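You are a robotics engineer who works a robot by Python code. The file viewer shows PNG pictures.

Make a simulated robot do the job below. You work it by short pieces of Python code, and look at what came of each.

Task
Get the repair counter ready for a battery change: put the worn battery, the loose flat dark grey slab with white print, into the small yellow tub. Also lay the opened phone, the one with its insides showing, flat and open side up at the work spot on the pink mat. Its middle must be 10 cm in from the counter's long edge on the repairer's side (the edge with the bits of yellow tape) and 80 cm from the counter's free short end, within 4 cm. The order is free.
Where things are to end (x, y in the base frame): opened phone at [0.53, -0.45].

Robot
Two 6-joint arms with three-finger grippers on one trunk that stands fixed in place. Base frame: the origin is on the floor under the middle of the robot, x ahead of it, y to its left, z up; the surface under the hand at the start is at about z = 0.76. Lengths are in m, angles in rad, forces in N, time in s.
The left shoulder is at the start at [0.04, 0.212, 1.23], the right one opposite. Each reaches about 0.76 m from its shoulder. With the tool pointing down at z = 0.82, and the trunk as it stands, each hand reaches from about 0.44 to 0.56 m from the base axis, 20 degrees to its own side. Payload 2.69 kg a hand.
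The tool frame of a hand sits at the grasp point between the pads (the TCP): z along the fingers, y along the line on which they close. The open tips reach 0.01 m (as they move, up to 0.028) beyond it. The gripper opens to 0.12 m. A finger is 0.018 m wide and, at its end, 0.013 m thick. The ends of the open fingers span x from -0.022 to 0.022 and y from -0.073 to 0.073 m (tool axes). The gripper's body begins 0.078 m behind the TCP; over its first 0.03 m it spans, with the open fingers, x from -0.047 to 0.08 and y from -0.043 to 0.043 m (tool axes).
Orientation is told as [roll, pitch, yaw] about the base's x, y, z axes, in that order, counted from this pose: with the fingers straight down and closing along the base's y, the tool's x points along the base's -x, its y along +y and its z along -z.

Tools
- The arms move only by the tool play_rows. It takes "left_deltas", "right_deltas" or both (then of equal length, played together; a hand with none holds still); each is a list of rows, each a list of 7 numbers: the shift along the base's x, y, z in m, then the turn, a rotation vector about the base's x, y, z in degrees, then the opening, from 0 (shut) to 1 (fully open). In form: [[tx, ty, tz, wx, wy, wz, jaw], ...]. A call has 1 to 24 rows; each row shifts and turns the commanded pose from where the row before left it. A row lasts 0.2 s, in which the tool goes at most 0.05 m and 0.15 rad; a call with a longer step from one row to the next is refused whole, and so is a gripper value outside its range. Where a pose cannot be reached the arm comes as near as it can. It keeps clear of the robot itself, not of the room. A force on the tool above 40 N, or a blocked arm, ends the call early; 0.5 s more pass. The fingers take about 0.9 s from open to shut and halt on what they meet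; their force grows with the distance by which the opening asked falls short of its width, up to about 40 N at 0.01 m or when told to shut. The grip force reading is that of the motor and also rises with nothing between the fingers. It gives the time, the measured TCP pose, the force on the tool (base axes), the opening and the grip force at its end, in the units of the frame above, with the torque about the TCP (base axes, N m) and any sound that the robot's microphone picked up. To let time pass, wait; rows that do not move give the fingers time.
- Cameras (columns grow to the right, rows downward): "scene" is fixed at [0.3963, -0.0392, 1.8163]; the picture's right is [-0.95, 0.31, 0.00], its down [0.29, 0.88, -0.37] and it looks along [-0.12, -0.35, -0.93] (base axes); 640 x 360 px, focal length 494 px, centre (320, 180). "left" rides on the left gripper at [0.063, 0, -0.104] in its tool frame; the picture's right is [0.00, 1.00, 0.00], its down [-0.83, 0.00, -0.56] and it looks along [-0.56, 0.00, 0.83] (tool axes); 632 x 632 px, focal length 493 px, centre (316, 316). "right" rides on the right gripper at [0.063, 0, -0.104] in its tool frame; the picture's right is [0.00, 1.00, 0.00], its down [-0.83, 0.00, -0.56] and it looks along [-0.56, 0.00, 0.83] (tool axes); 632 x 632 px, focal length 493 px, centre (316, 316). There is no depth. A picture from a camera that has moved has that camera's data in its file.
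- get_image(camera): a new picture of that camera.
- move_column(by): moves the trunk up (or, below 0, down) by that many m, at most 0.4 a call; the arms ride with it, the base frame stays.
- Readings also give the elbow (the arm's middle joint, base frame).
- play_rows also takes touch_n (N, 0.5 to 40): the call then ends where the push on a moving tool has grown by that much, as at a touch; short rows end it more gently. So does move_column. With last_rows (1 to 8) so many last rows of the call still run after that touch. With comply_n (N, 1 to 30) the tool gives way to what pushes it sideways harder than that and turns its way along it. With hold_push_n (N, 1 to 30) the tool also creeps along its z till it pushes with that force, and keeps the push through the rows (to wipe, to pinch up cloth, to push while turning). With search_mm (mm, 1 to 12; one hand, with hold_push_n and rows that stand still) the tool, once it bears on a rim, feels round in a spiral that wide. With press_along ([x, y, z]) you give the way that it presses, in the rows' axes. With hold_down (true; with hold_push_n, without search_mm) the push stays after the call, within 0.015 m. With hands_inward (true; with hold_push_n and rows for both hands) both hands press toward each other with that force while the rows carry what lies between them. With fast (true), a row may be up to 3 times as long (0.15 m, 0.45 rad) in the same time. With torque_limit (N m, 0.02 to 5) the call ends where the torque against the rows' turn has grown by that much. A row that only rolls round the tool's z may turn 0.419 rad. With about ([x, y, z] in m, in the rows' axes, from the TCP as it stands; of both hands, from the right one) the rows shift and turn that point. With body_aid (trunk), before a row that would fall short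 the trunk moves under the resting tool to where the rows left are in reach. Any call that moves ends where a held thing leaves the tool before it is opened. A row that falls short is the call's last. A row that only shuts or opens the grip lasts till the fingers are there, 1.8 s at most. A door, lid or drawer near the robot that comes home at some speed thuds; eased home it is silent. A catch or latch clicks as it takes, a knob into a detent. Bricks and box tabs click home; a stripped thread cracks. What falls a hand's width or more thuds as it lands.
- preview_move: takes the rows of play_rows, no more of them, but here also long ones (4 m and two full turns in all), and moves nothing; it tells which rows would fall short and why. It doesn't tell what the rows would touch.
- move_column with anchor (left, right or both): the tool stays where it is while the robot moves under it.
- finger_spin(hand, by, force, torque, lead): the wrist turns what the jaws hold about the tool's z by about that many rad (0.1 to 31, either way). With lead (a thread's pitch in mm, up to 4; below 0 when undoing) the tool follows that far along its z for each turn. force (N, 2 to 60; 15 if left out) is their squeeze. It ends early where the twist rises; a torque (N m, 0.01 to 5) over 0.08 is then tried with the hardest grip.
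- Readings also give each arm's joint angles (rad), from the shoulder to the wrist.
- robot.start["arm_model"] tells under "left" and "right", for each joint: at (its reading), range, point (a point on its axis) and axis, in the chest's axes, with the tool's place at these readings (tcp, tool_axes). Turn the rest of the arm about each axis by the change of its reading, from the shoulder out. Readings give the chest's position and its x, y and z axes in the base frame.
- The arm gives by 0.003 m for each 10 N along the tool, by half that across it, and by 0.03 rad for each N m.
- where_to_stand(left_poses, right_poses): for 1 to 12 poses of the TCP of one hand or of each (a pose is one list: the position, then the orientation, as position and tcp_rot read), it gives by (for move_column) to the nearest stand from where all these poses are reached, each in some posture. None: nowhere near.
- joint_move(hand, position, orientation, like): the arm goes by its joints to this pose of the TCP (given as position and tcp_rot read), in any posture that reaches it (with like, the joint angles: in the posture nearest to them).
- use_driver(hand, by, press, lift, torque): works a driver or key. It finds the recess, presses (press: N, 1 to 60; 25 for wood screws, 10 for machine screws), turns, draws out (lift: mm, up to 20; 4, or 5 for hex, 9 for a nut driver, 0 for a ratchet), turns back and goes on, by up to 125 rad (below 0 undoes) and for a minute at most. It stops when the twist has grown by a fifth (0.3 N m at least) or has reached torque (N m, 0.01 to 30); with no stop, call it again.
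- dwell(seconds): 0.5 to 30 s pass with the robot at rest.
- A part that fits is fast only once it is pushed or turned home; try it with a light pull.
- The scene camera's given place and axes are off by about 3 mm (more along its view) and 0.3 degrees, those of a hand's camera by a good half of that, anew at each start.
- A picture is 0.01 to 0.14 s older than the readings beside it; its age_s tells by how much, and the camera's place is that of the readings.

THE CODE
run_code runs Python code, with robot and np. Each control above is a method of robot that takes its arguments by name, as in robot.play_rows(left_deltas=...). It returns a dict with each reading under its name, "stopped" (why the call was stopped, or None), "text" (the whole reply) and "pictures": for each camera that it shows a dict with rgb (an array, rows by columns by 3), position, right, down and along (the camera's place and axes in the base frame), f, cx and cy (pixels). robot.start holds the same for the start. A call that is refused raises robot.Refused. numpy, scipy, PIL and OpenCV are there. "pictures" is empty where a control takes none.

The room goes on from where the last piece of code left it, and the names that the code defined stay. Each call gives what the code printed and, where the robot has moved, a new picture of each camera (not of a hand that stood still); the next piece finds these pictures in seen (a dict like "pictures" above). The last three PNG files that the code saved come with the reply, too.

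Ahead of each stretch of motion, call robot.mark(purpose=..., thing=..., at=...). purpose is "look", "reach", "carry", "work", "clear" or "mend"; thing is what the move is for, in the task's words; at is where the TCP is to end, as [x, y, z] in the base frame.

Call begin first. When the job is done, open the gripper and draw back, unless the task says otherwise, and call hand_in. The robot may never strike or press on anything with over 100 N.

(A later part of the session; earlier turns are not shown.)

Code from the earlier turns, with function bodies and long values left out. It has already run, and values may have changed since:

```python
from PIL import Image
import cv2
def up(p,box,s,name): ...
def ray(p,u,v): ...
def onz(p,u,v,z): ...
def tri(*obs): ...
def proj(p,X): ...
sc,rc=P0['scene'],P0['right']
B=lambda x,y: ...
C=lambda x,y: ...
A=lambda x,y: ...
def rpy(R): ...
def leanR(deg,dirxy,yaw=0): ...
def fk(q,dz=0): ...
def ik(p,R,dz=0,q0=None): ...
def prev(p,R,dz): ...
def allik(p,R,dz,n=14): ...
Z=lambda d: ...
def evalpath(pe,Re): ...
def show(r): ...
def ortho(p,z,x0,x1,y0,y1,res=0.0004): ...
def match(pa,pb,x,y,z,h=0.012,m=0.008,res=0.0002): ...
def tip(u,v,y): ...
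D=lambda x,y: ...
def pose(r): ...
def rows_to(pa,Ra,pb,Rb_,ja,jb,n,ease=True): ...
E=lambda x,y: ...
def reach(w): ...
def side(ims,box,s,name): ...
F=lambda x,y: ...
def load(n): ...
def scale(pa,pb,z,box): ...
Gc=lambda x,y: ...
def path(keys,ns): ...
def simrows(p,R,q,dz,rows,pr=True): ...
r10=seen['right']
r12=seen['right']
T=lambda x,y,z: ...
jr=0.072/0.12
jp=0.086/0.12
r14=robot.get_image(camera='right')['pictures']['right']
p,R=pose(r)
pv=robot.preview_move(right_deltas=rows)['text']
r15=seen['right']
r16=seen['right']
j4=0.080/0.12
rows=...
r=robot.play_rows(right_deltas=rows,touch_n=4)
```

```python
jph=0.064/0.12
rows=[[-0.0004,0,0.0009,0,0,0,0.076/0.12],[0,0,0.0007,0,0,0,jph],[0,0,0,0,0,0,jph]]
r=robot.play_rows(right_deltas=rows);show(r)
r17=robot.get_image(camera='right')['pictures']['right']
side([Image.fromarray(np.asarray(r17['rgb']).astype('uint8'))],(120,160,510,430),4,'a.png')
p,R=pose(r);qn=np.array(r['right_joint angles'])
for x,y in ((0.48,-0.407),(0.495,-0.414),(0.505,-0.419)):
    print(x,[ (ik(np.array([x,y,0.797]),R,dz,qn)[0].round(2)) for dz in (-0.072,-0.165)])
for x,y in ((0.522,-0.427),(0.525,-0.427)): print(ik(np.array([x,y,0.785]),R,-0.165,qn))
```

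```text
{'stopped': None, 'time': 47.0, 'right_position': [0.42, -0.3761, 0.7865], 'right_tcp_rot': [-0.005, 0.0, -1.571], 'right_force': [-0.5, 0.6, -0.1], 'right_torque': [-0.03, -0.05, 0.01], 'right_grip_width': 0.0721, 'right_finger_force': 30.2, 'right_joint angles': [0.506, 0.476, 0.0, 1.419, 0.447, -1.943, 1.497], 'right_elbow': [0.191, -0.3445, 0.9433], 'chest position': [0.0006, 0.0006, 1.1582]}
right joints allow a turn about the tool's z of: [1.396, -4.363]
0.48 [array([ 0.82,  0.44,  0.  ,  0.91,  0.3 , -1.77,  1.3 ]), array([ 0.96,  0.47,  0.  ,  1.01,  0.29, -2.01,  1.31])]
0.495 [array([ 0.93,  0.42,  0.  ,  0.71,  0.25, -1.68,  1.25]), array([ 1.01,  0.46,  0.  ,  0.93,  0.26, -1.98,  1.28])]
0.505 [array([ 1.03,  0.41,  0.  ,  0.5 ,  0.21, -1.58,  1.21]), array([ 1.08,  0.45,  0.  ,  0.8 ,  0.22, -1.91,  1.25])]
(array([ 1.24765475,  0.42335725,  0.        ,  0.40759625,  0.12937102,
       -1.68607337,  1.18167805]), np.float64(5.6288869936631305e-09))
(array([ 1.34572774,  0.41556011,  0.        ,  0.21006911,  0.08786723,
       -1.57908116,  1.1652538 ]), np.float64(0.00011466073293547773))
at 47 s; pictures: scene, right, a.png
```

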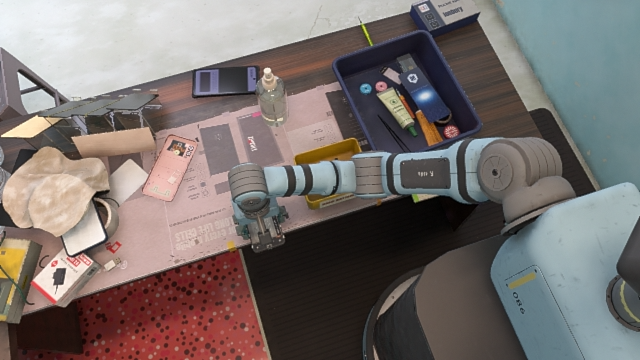

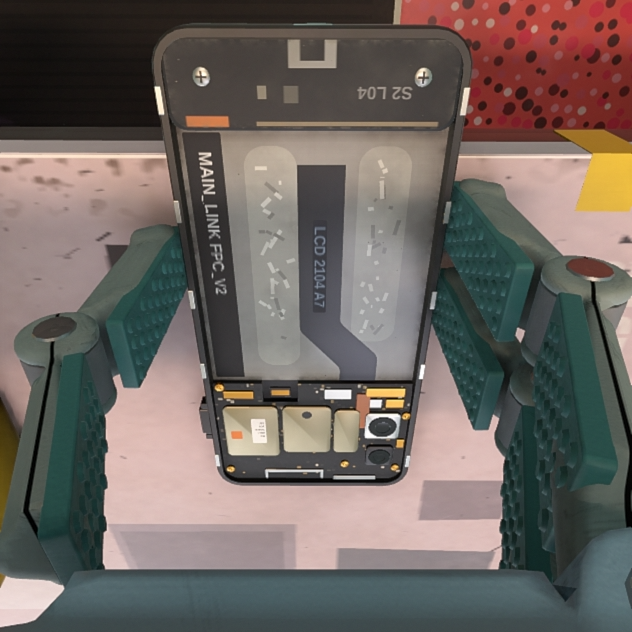

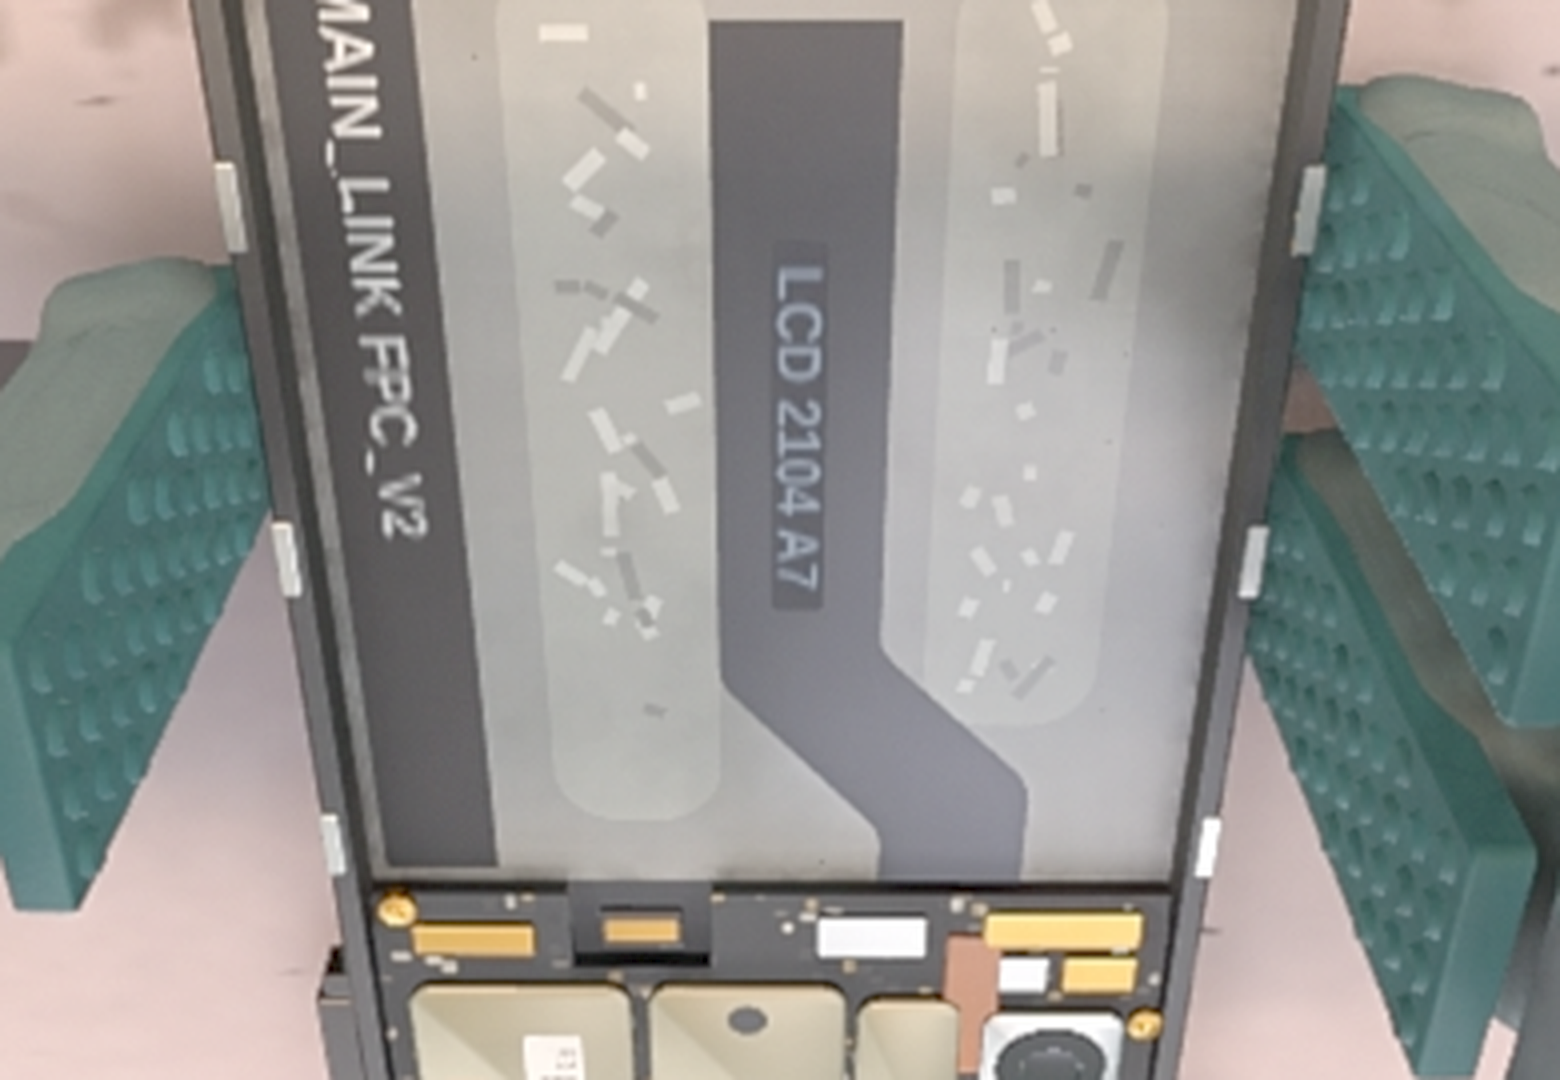

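```python
robot.mark(purpose='carry',thing='opened phone',at=[0.523,-0.428,0.7865])
rows=[[0,0,0.003,0,0,0,jph],[0.003,-0.002,0.003,0,0,0,jph]]+rows_to(p+[0.003,-0.002,0.006],R,np.array([0.501,-0.417,0.795]),R,jph,jph,7)
pv=robot.preview_move(right_deltas=rows)['text'];print(pv)
if 'every row' in pv:
    r=robot.play_rows(right_deltas=rows);show(r)
```

```text
every row is in reach
{'stopped': None, 'time': 49.2, 'right_position': [0.4993, -0.4168, 0.7929], 'right_tcp_rot': [-0.006, 0.002, -1.571], 'right_force': [0.4, -0.6, -1.2], 'right_torque': [0.02, 0.02, -0.01], 'right_grip_width': 0.0721, 'right_finger_force': 30.1, 'right_joint angles': [0.974, 0.419, 0.0, 0.602, 0.232, -1.621, 1.23], 'right_elbow': [0.2782, -0.329, 1.0291], 'chest position': [0.0009, 0.0003, 1.1582]}
right joints allow a turn about the tool's z of: [1.745, -4.189]
at 49 s; pictures: scene, right
```

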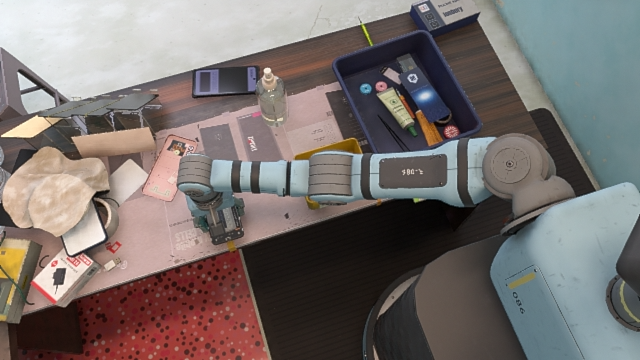

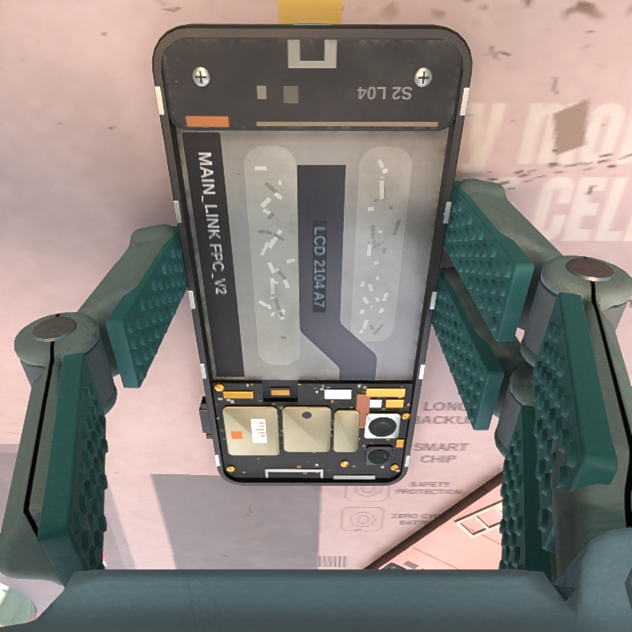

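```python
r18=seen['right'];print('cover edge',[onz(r18,*q,0.762).round(3) for q in [(500,473),(365,570)]])
robot.mark(purpose='carry',thing='opened phone',at=[0.523,-0.427,0.7865])
r=robot.move_column(by=-0.10,anchor='right');show(r)
assert r['right_finger_force']>20
p,R=pose(r)
rows=rows_to(p,R,np.array([0.522,-0.4275,0.7905]),R,jph,jph,3)
down=[[0,0,-0.0012,0,0,0,jph]]*8
pv=robot.preview_move(right_deltas=rows+down)['text'];print(pv)
if 'every row' in pv:
    r=robot.play_rows(right_deltas=rows+down,touch_n=3.5);show(r)
```

```text
cover edge [array([ 0.577, -0.521,  0.762]), array([ 0.525, -0.595,  0.762])]
{'stopped': None, 'time': 51.2, 'right_position': [0.5016, -0.4166, 0.7955], 'right_tcp_rot': [-0.005, 0.002, -1.571], 'right_force': [0.0, 0.1, -0.6], 'right_torque': [-0.01, -0.01, -0.01], 'right_grip_width': 0.0721, 'right_finger_force': 29.5, 'right_joint angles': [1.052, 0.454, 0.0, 0.864, 0.237, -1.955, 1.26], 'right_elbow': [0.2873, -0.3407, 0.9523], 'chest position': [-0.0003, -0.0007, 1.0573]}
every row is in reach
{'stopped': "stopped in row 9 (right hand): the force on the tool changed by as much as was asked; the commanded pose now lies on the row's line, as far along as the tool got", 'time': 53.9, 'right_position': [0.5206, -0.4281, 0.7871], 'right_tcp_rot': [-0.005, 0.0, -1.571], 'right_force': [-0.3, -1.5, 0.6], 'right_torque': [-0.06, -0.02, 0.0], 'right_grip_width': 0.0721, 'right_finger_force': 29.8, 'right_joint angles': [1.234, 0.429, 0.0, 0.466, 0.14, -1.73, 1.185], 'right_elbow': [0.3004, -0.3315, 0.9976], 'chest position': [-0.0005, -0.0006, 1.0574]}
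right joints allow a turn about the tool's z of: [1.745, -4.189]
stopped in row 9 (right hand): the force on the tool changed by as much as was asked; the commanded pose now lies on the row's line, as far along as the tool got
at 54 s; pictures: scene, right, left
```

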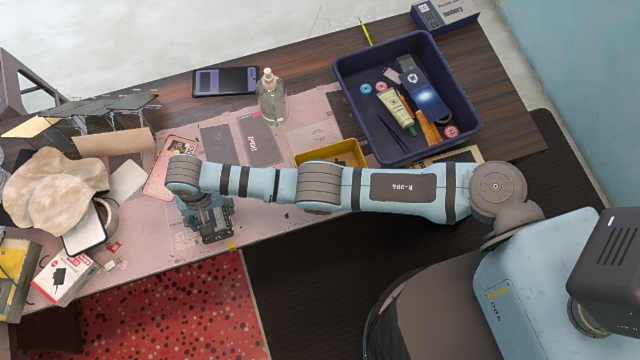

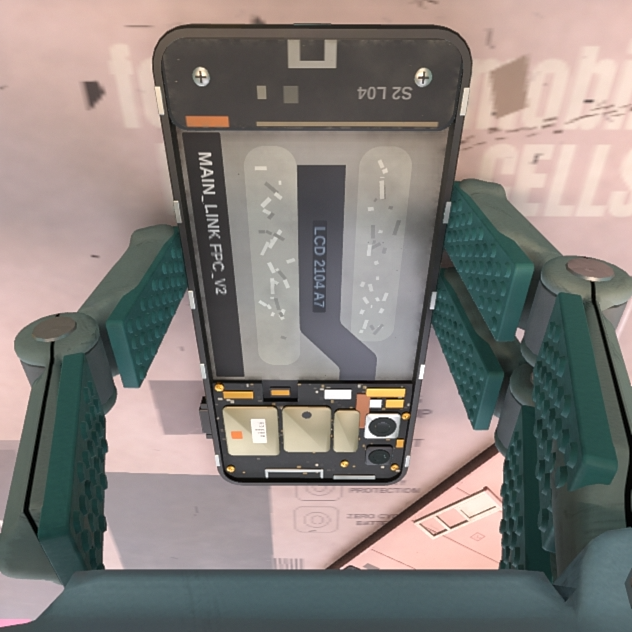

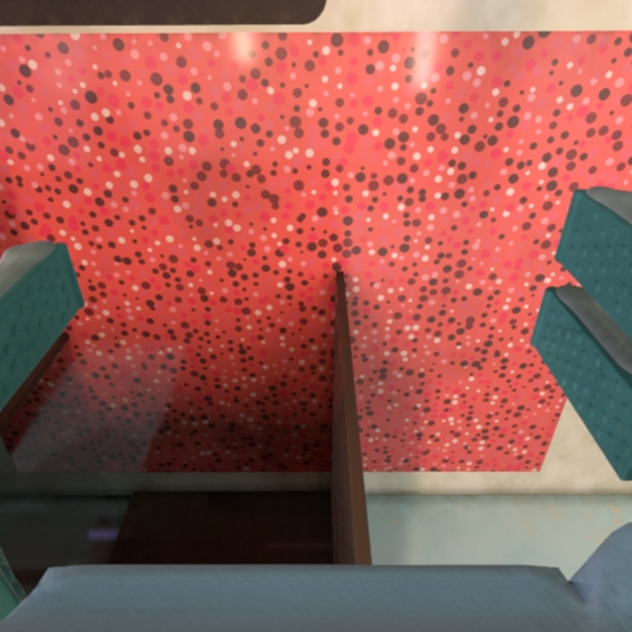

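```python
robot.mark(purpose='clear',thing='opened phone',at=[0.52,-0.428,0.98])
r=robot.play_rows(right_deltas=[[0,0,0,0,0,0,0.74],[0,0,0.008,0,0,0,0.87],[0,0,0.012,0,0,0,1]]);show(r)
assert r['right_grip_width']>0.085
r=robot.move_column(by=0.173);show(r)
rf=robot.get_image(camera='right')['pictures']['right'];sf=robot.get_image(camera='scene')['pictures']['scene']
o=Image.new('RGB',(1280,1440))
for i,x in enumerate((sc,sf)): o.paste(Image.fromarray(np.asarray(x['rgb']).astype('uint8')).resize((1280,720),Image.LANCZOS),(0,720*i))
o.save('a.png')
im=ortho(rf,0.7675,0.40,0.68,-0.62,-0.32,0.0004).copy()
c=(int((-0.45+0.62)/0.0004),int((0.53-0.40)/0.0004));cv2.circle(im,c,100,(0,200,0),2);cv2.drawMarker(im,c,(0,200,0),0,20,2)
Image.fromarray(im).save('b.png')
```

```text
{'stopped': None, 'time': 55.1, 'right_position': [0.5197, -0.4274, 0.8064], 'right_tcp_rot': [-0.003, -0.001, -1.571], 'right_force': [0.2, -1.2, 0.4], 'right_torque': [0.03, 0.0, 0.02], 'right_grip_width': 0.1199, 'right_finger_force': 0.0, 'right_joint angles': [1.237, 0.436, 0.0, 0.541, 0.143, -1.806, 1.19], 'right_elbow': [0.2976, -0.3357, 0.9979], 'chest position': [-0.0005, -0.0006, 1.0574]}
right joints allow a turn about the tool's z of: [1.745, -4.189]
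{'stopped': None, 'time': 57.7, 'right_position': [0.521, -0.4283, 0.9773], 'right_tcp_rot': [-0.004, 0.001, -1.571], 'right_force': [1.0, 0.2, 0.5], 'right_torque': [0.02, 0.02, 0.02], 'right_grip_width': 0.1195, 'right_finger_force': 0.0, 'right_joint angles': [1.246, 0.435, 0.0, 0.527, 0.138, -1.801, 1.189], 'right_elbow': [0.302, -0.3328, 1.1718], 'chest position': [-0.0008, -0.0004, 1.2284]}
at 58 s; pictures: scene, right, left, a.png, b.png
```

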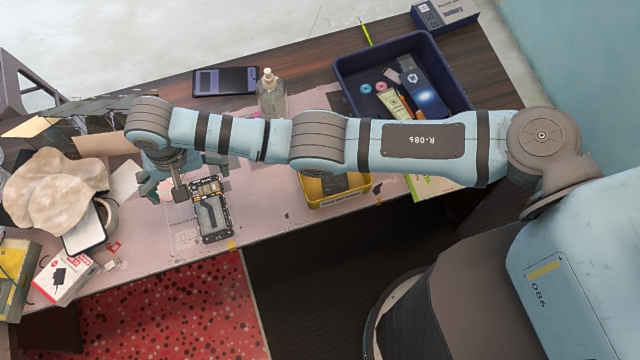

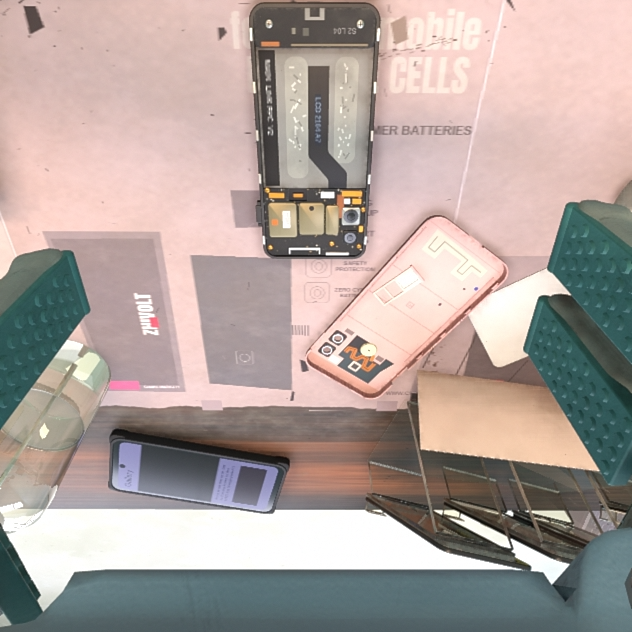

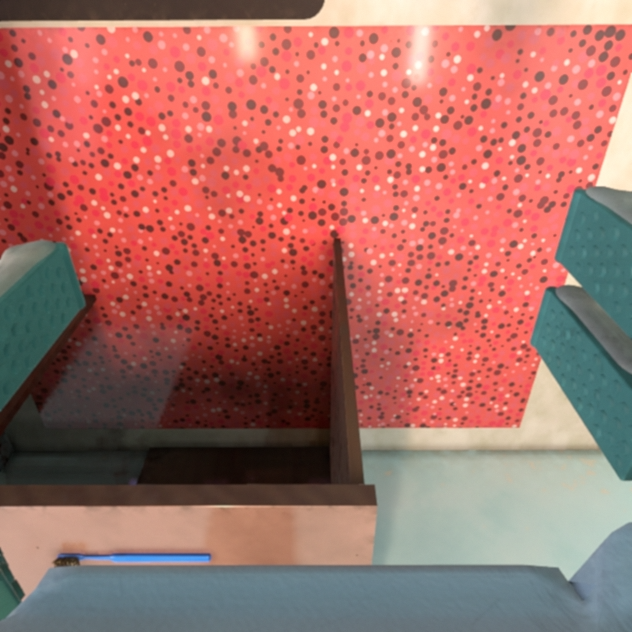

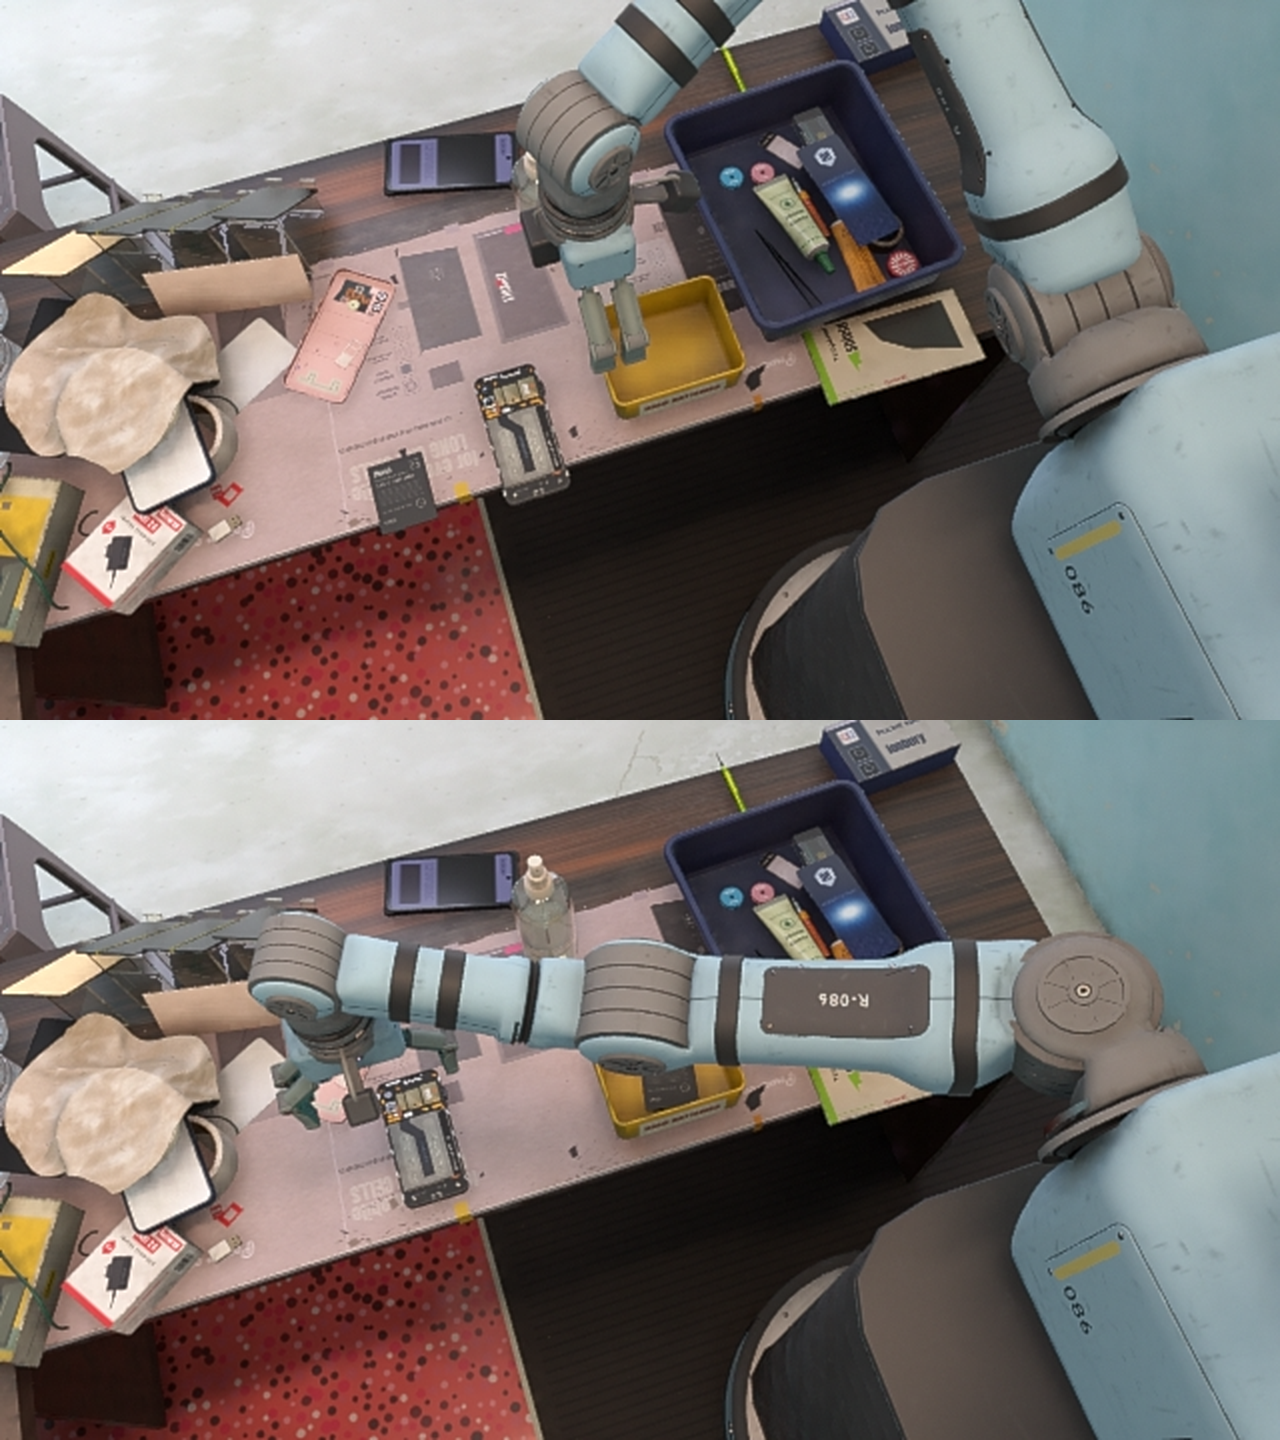

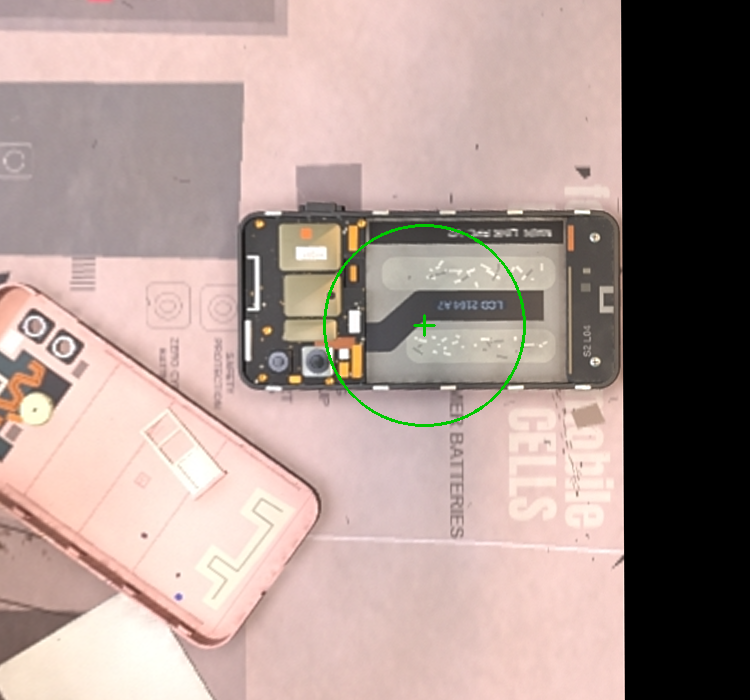

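Request:
hand_in()

```text
Handed in.
```

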